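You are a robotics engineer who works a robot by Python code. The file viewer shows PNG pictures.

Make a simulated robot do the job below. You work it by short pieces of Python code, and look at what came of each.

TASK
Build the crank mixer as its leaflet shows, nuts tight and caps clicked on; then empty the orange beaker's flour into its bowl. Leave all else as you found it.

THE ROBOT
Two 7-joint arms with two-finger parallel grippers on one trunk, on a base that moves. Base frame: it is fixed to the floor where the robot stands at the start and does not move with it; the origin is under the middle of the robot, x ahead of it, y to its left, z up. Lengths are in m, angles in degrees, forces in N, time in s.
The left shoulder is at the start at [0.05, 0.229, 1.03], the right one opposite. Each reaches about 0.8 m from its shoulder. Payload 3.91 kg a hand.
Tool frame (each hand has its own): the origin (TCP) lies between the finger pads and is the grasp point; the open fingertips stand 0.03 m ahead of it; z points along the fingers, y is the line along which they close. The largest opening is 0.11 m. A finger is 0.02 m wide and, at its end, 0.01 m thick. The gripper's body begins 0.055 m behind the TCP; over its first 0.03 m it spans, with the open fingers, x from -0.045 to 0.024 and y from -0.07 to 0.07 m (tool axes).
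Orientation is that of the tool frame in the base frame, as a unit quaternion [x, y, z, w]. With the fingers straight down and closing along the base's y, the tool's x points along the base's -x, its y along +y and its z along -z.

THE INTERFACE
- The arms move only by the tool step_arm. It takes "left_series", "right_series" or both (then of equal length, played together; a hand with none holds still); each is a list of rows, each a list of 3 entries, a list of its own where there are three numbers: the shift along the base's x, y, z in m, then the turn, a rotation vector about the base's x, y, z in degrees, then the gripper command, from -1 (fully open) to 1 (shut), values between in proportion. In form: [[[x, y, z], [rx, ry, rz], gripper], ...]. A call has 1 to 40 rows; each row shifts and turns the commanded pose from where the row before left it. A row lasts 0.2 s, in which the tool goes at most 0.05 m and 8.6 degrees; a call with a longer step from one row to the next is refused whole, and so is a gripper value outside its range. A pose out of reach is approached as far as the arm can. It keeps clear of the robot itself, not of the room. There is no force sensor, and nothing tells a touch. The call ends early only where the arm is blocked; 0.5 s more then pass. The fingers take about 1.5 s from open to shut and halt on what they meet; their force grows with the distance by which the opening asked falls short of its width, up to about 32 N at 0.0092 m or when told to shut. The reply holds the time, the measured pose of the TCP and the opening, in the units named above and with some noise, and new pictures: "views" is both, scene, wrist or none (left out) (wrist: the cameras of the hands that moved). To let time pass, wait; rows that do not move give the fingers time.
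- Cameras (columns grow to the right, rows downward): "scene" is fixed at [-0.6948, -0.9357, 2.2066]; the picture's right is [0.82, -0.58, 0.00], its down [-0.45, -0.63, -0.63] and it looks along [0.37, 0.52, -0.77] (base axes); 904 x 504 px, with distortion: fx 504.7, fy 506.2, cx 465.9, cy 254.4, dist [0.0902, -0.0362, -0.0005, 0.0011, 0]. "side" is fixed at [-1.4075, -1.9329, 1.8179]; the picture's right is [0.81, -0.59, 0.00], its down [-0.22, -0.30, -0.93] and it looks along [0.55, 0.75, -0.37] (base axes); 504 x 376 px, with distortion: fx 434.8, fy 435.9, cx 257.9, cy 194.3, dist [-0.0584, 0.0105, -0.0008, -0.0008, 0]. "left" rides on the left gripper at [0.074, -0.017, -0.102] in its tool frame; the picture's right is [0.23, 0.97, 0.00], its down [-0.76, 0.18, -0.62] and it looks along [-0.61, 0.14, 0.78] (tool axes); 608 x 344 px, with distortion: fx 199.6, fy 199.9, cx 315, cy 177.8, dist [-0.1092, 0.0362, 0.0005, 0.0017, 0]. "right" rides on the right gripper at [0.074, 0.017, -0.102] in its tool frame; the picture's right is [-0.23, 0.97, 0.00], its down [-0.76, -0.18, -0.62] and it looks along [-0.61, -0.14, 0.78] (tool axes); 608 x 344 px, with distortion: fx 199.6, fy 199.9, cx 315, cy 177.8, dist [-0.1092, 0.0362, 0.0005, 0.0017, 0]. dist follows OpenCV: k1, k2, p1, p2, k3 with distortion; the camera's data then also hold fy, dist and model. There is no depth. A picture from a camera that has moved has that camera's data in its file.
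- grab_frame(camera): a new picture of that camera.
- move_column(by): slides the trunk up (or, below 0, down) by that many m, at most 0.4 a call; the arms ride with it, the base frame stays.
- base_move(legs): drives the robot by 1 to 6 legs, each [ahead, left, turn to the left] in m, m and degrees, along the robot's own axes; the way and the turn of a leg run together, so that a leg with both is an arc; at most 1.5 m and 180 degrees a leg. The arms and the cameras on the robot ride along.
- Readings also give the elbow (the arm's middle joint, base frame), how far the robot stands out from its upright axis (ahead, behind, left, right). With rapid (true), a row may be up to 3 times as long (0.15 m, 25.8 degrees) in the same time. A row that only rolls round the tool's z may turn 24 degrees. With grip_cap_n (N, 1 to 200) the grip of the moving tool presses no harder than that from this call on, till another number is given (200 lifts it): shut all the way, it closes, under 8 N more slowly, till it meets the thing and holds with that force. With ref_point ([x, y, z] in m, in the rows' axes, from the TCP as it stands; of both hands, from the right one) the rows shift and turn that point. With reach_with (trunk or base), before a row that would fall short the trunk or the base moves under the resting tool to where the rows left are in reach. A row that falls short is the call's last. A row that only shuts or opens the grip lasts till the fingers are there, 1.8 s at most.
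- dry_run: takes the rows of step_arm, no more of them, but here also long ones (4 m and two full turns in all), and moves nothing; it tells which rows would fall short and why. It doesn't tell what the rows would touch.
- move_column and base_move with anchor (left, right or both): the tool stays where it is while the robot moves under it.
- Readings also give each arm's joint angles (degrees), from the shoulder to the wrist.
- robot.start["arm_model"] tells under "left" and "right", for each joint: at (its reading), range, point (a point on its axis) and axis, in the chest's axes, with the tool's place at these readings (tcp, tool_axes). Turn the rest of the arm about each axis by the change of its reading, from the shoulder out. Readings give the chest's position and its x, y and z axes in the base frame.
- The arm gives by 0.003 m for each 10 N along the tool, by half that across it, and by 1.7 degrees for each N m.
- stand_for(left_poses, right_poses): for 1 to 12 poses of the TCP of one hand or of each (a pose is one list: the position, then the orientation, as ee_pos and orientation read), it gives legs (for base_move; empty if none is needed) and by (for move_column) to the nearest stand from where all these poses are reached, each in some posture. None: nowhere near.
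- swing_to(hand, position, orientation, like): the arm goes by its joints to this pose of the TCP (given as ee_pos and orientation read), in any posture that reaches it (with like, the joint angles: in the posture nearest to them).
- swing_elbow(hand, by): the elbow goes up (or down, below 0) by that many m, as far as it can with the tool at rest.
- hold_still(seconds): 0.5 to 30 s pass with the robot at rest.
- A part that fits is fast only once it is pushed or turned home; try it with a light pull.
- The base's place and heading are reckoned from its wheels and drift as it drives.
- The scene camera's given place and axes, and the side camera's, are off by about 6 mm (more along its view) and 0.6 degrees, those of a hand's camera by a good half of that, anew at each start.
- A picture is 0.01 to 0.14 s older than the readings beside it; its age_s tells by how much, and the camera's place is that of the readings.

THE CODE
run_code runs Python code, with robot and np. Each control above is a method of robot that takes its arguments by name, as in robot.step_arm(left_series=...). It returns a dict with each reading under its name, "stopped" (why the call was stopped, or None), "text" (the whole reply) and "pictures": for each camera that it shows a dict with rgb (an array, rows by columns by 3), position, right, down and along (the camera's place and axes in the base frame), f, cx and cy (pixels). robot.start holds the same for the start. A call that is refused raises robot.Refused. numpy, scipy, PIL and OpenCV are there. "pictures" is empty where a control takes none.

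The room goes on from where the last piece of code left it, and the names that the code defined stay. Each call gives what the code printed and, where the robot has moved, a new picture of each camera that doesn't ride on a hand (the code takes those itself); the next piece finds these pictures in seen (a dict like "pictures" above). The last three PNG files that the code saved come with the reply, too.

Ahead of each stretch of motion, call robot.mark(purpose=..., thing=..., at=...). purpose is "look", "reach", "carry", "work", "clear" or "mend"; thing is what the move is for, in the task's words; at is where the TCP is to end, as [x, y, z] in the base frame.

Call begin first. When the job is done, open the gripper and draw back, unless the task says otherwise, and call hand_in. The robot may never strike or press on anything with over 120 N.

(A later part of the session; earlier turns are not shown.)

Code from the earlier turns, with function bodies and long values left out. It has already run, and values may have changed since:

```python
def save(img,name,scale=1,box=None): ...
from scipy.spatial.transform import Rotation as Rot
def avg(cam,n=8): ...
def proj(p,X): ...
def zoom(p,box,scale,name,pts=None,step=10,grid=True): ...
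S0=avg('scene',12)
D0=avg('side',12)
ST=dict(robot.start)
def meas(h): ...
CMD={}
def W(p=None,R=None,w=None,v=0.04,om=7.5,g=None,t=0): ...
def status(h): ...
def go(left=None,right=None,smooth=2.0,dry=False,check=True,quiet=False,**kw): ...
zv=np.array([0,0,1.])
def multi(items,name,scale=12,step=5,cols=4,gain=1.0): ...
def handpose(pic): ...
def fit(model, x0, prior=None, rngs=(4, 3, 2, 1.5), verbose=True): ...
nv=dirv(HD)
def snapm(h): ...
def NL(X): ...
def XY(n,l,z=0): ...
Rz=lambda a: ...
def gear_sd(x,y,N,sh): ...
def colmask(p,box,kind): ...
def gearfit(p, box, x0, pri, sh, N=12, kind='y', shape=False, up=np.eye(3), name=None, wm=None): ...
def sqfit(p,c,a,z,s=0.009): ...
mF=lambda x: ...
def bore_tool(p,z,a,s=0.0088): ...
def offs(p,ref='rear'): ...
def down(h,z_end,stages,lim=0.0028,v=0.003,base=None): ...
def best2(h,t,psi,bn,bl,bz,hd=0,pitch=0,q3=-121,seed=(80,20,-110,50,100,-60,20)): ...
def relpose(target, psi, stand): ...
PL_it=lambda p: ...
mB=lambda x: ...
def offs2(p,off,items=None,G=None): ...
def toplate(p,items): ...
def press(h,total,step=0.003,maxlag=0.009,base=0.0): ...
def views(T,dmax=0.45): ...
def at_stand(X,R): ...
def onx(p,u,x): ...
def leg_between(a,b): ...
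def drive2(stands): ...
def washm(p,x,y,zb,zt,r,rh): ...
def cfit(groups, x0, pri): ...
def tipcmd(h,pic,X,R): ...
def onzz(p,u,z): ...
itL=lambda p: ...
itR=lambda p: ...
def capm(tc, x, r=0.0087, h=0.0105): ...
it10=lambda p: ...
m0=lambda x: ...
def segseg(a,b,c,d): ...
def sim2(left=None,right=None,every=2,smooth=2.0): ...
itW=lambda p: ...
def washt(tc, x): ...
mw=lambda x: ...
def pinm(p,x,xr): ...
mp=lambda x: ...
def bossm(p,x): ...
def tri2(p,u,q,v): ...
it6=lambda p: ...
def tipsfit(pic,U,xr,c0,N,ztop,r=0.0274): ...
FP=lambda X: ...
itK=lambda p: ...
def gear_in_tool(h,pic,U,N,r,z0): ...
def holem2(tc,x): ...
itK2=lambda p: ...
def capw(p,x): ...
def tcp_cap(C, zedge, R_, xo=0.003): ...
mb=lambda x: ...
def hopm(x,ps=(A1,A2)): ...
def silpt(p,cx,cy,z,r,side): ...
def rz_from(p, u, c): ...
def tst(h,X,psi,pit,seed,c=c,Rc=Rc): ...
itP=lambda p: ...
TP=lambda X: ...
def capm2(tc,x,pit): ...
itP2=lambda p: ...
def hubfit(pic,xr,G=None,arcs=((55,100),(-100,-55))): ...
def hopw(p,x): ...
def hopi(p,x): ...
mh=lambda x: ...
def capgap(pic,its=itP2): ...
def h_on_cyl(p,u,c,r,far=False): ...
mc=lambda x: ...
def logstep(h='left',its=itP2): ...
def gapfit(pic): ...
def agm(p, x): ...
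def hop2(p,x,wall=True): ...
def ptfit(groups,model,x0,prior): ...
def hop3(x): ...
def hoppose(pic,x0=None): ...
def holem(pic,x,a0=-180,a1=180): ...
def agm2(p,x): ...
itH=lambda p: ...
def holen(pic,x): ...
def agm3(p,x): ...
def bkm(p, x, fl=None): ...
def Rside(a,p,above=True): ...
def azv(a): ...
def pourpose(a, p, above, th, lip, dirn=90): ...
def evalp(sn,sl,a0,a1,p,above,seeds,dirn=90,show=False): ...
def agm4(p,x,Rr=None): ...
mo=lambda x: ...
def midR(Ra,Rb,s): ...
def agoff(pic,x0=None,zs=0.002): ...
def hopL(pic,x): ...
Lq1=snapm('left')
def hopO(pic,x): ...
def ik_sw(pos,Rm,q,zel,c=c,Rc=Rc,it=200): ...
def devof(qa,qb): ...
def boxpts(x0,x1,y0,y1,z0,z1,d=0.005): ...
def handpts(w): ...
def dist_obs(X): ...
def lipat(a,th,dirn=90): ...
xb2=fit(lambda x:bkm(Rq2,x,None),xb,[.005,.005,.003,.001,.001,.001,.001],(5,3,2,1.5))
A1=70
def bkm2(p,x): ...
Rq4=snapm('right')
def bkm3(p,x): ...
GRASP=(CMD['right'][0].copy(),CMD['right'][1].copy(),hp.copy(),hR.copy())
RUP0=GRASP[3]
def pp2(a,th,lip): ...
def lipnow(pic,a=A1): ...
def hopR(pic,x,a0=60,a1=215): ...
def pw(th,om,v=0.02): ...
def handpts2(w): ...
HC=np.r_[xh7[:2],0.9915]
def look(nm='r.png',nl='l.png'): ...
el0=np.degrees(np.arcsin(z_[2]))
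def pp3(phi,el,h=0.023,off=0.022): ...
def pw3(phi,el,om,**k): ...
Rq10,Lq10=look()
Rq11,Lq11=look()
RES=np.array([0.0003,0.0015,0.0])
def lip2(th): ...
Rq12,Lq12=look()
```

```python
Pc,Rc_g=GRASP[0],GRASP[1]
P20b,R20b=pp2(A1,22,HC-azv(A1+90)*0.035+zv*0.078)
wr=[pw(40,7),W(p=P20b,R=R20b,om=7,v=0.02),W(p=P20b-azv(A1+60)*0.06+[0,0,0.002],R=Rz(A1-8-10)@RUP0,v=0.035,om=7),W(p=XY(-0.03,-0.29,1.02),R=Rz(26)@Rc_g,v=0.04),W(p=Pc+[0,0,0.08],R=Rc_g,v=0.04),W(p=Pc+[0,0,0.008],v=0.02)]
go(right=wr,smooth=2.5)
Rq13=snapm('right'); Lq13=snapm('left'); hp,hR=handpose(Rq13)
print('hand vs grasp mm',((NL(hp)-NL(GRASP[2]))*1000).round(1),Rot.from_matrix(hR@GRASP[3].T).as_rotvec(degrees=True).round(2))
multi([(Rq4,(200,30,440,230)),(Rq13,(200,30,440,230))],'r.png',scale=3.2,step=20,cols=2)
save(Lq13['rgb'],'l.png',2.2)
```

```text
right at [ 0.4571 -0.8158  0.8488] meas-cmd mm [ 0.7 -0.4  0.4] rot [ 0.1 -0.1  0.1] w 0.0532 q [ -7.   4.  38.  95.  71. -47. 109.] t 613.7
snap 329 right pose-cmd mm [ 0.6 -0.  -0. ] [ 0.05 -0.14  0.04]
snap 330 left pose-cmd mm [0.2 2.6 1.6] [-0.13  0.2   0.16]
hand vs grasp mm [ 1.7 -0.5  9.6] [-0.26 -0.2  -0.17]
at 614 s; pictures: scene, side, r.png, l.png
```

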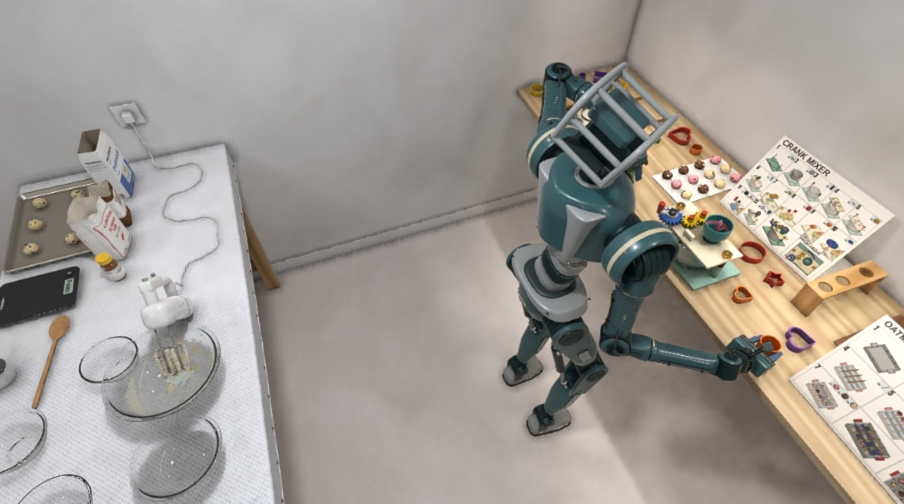

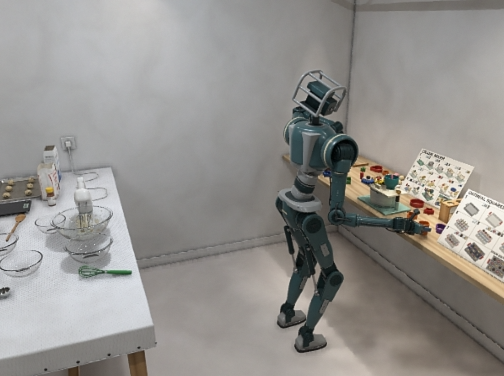

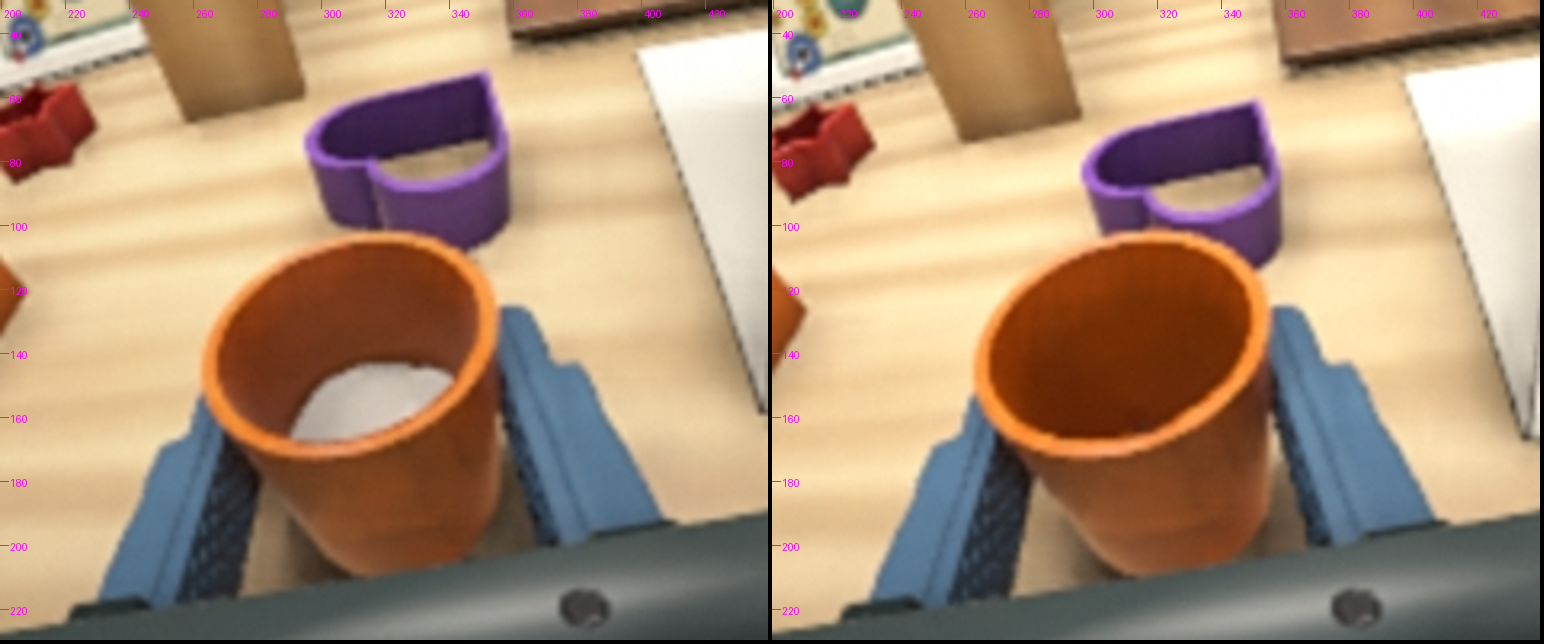

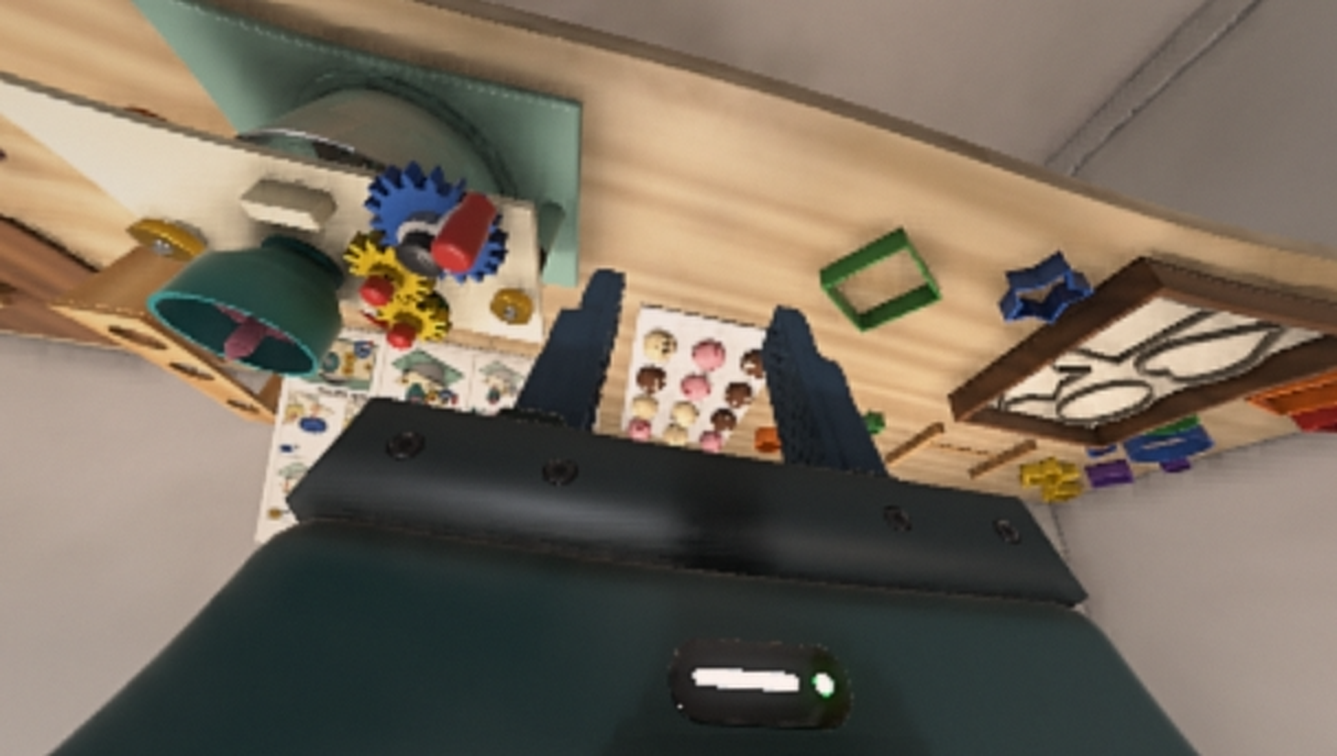

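```python
pr,Rr_=CMD['right']
go(right=[W(p=pr+[0,0,-0.0108]-0.001*nv,v=0.004)],smooth=1)
print('z vs grasp mm',round((meas('right')[0][2]-GRASP[2][2])*1000,1))
assert meas('right')[0][2]-GRASP[2][2]<0.0015
pr,Rr_=CMD['right']; Pend=pr-azv(8)*0.14+[0,0,0.08]
robot.mark(purpose='clear',thing='orange beaker',at=[float(v) for v in Pend])
go(right=[W(w=0.085,t=1),W(t=4)],smooth=0.2,check=False,grip_cap_n=200)
assert ST['right_grip_width']>0.078
go(right=[W(p=pr-azv(8)*0.05+[0,0,0.018],v=0.018),W(p=Pend,w=0.105,v=0.03)])
Rq14=snapm('right'); Lq14=snapm('left')
xb5=fit(lambda x:bkm(Rq14,x,None),xb2,[.005,.005,.003,.001,.001,.001,.001],(5,3,2,1.5)); print('beaker',NL(xb5[:3]).round(4),'was',NL(xb2[:3]).round(4))
save(Rq14['rgb'],'r.png',2.2)
multi([(Lq1,(60,20,270,180)),(Lq14,(60,20,270,180))],'l.png',scale=4,step=50,cols=2,gain=1.3)
Ss=avg('scene',1); u=np.array(proj(Ss,HC)).ravel().astype(int)
zoom(Ss,(u[0]-80,u[1]-50,u[0]+110,u[1]+150),6,'a.png',step=50)
```

```text
right at [ 0.4548 -0.8145  0.8387] meas-cmd mm [-0.6  0.7  1.1] rot [ 0.  -0.1 -0.1] w 0.0532 q [ -8.   3.  38.  93.  73. -47. 107.] t 614.7
z vs grasp mm -0.0
right at [ 0.4546 -0.8153  0.837 ] meas-cmd mm [-0.8 -0.1 -0.6] rot [-0.2 -0.1  0. ] w 0.0853 q [ -8.   3.  38.  93.  72. -47. 107.] t 616.4
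right at [ 0.313  -0.8003  0.9171] meas-cmd mm [-3.   2.  -0.5] rot [-0.2  0.3  0.3] w 0.1075 q [-29.   0.  51. 118.  84. -57. 113.] t 618.8
snap 331 right pose-cmd mm [-2.1  2.1 -1. ] [-0.15  0.32  0.23]
snap 332 left pose-cmd mm [0.2 2.5 1.6] [-0.13  0.2   0.15]
fit [ 0.4689 -0.8136  0.8577  0.0258  0.024   0.0254  0.8223] sd mm [0.58 0.13 0.43 0.31 0.24 0.38 1.  ] n 74 med px 0.24
beaker [-0.059  -0.4002  0.8577] was [-0.0585 -0.4028  0.8572]
at 619 s; pictures: scene, side, r.png, l.png, a.png
```

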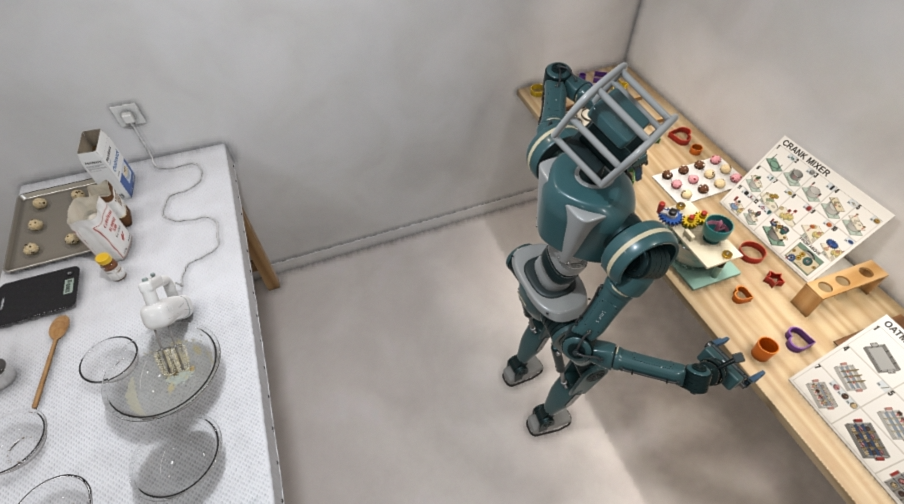

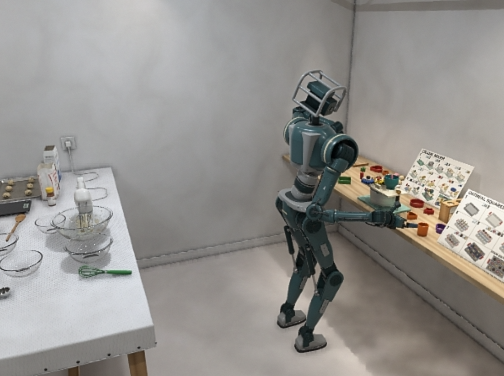

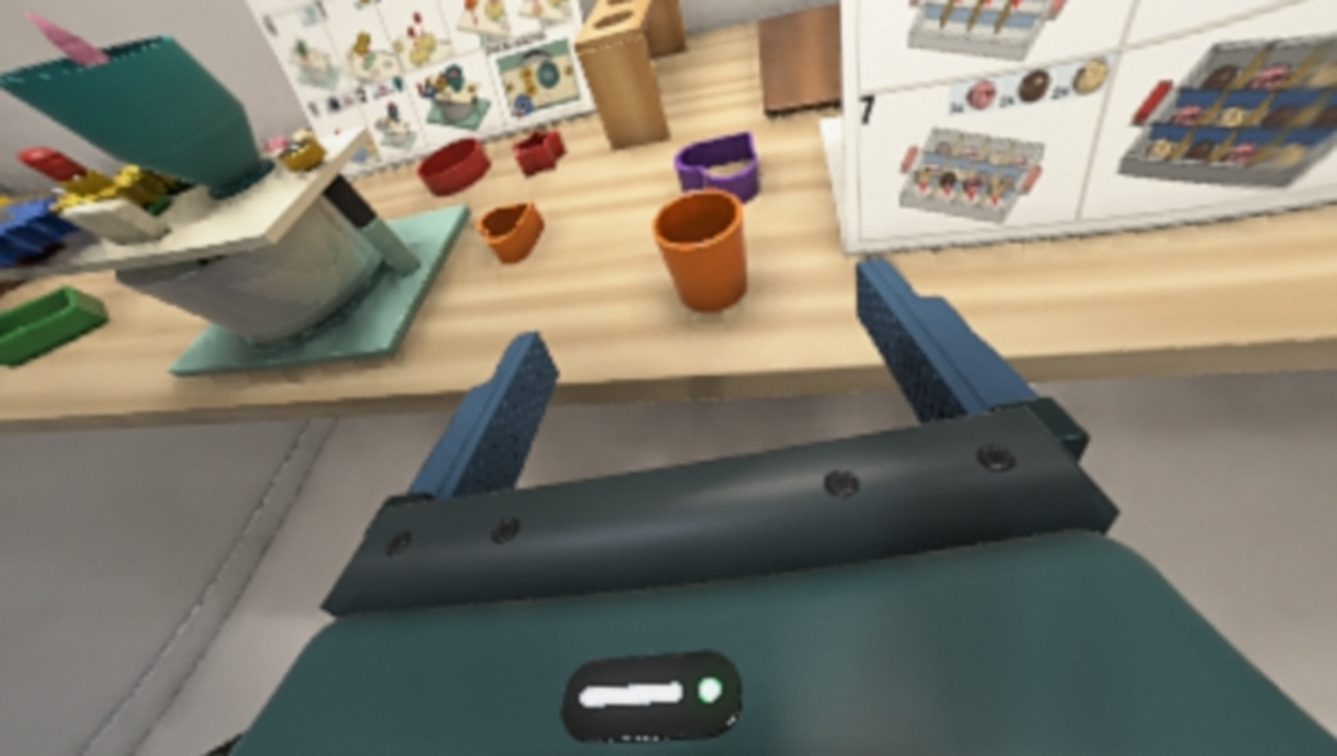

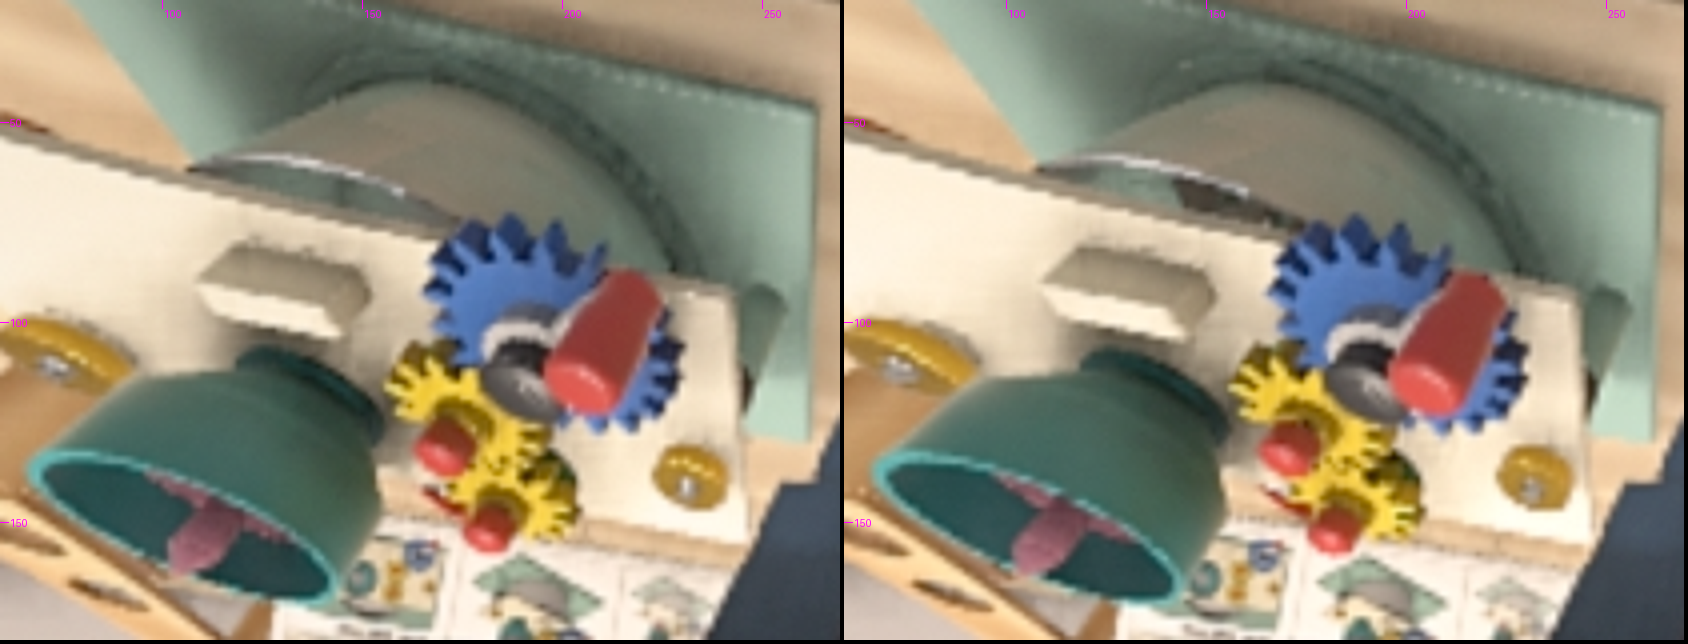

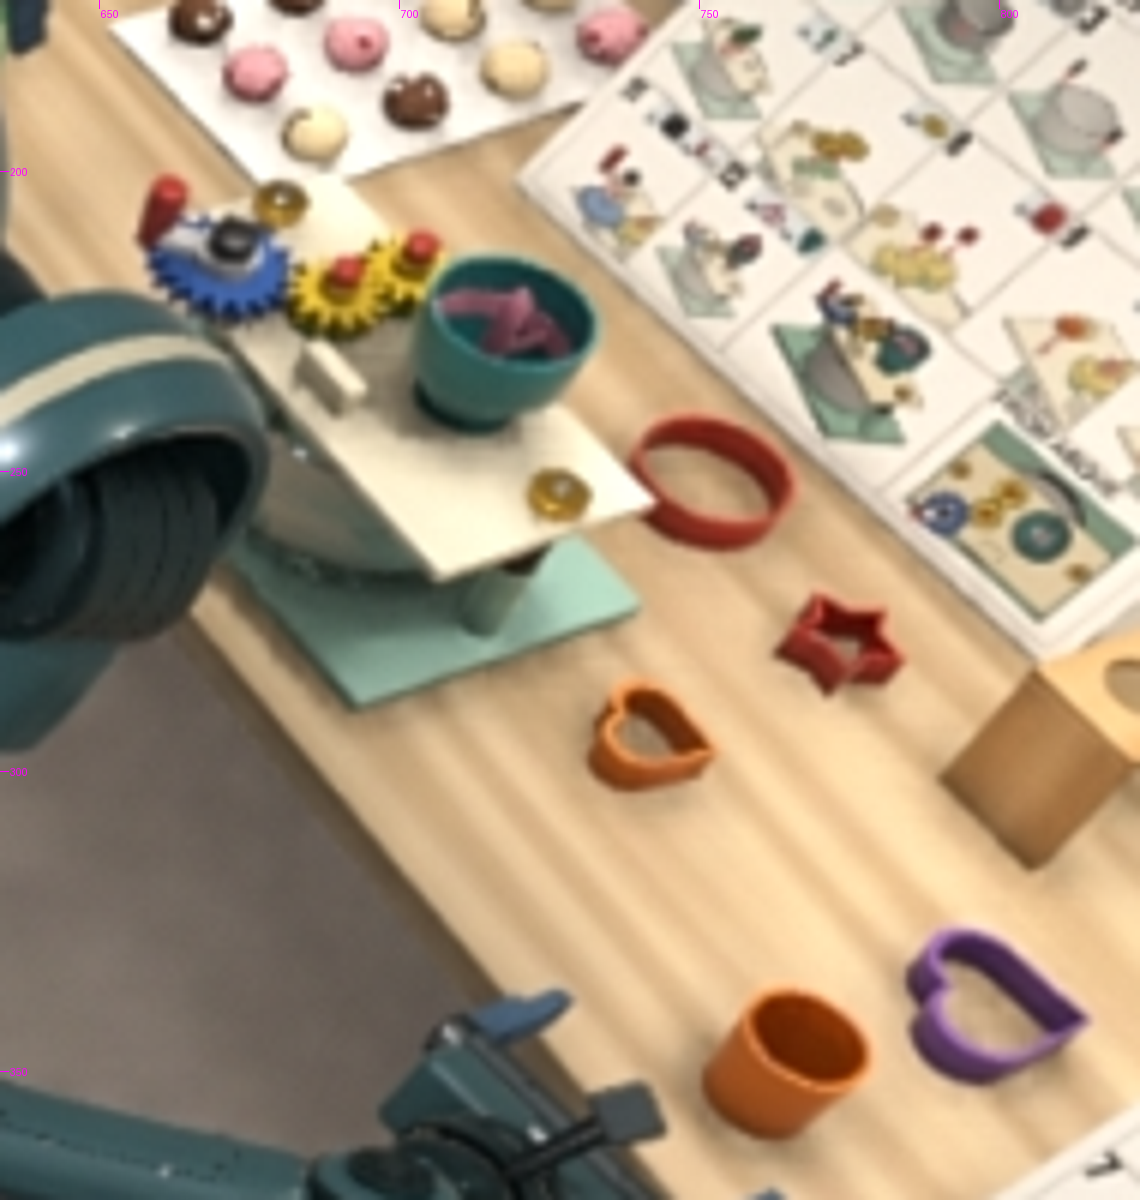

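```python
bx=(500,40,904,504)
multi([(S0,bx),(Ss,bx)],'a.png',scale=2.1,step=100,cols=2)
Sd=avg('side',1)
multi([(D0,(270,130,504,300)),(Sd,(270,130,504,300))],'b.png',scale=3.6,step=100,cols=2)
status('left'); status('right')
```

```text
left at [ 0.5162 -0.1781  1.0619] meas-cmd mm [-0.6  3.5  1.9] rot [-0.   0.2  0.1] w 0.0497 q [ 108.   63. -107.  139. -105.   78. -104.] t 618.8
right at [ 0.313  -0.8003  0.9171] meas-cmd mm [-3.   2.  -0.5] rot [-0.2  0.3  0.3] w 0.1075 q [-29.   0.  51. 118.  84. -57. 113.] t 618.8
at 619 s; pictures: a.png, b.png
```

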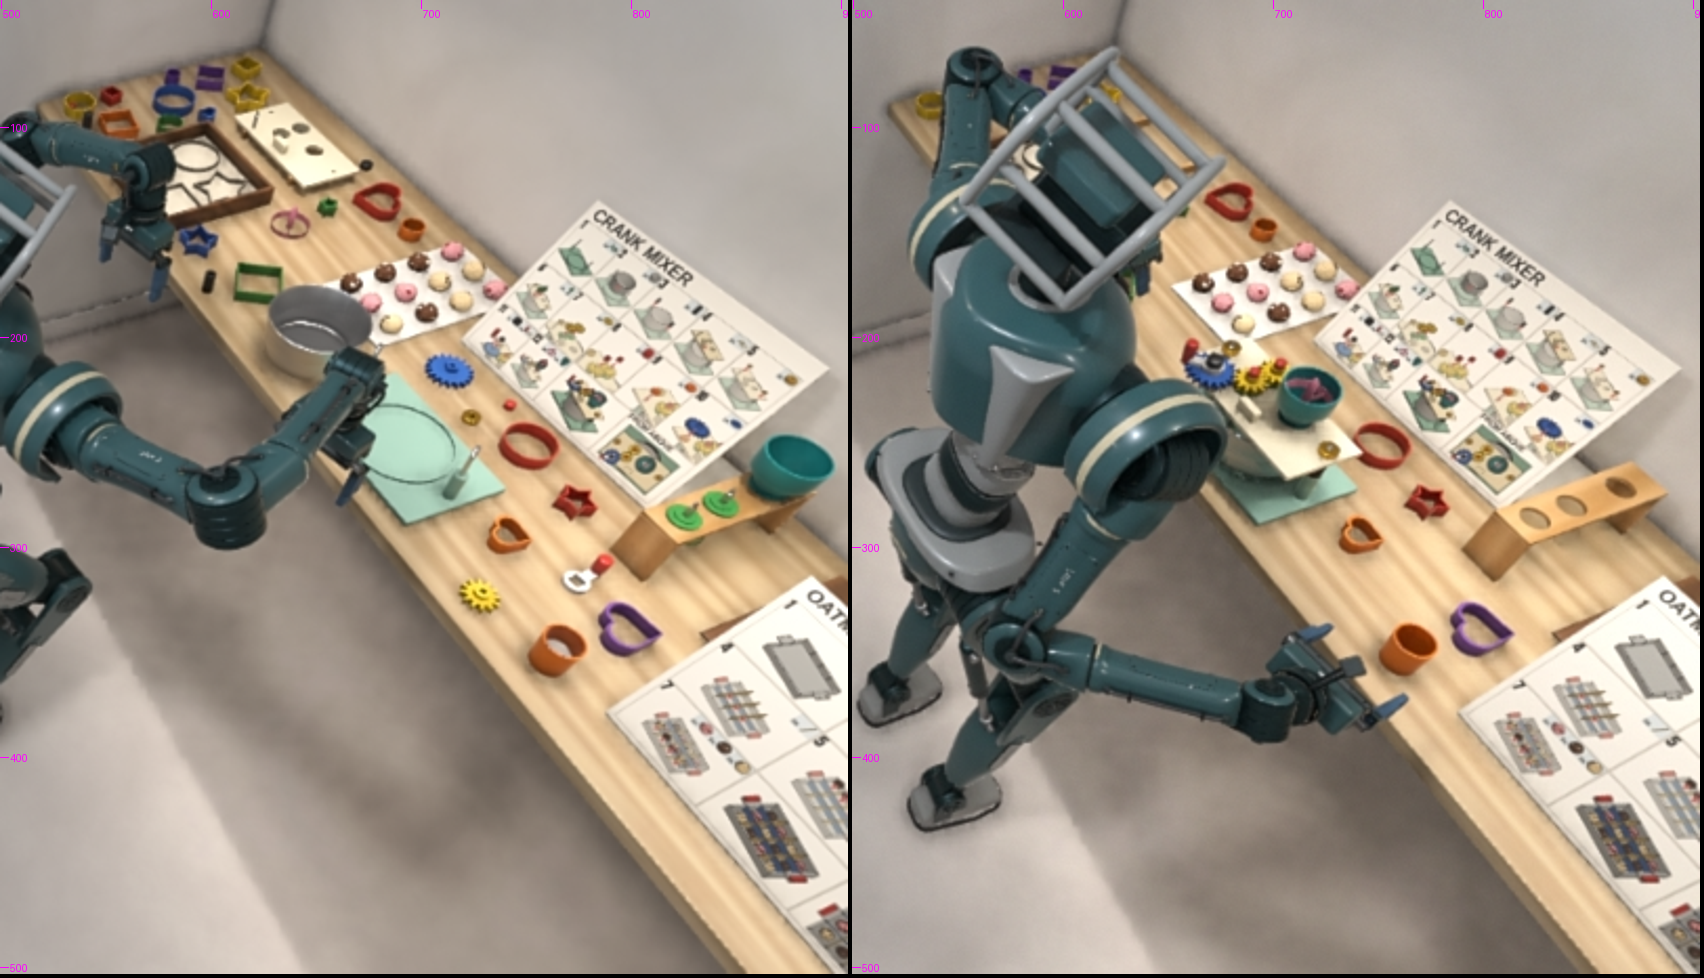

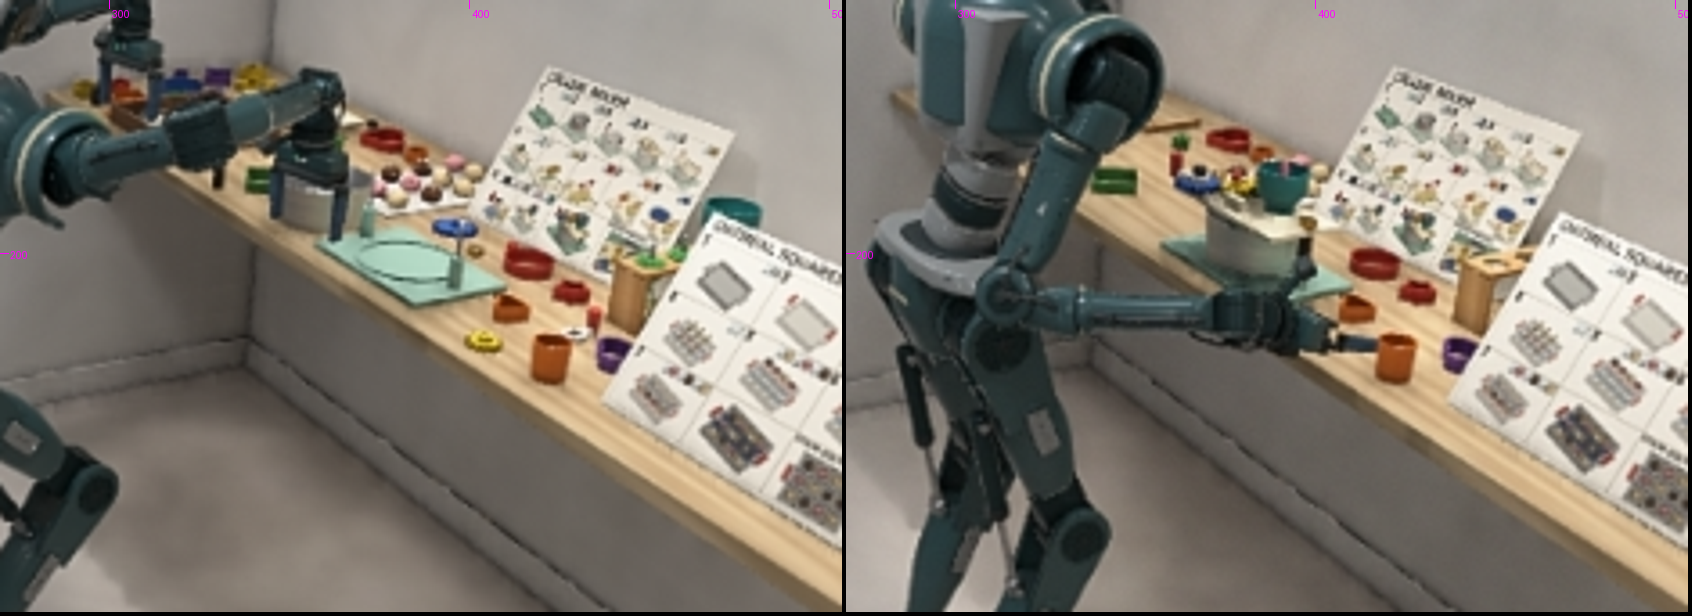

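Request:
hand_in()

```text
Handed in.
```

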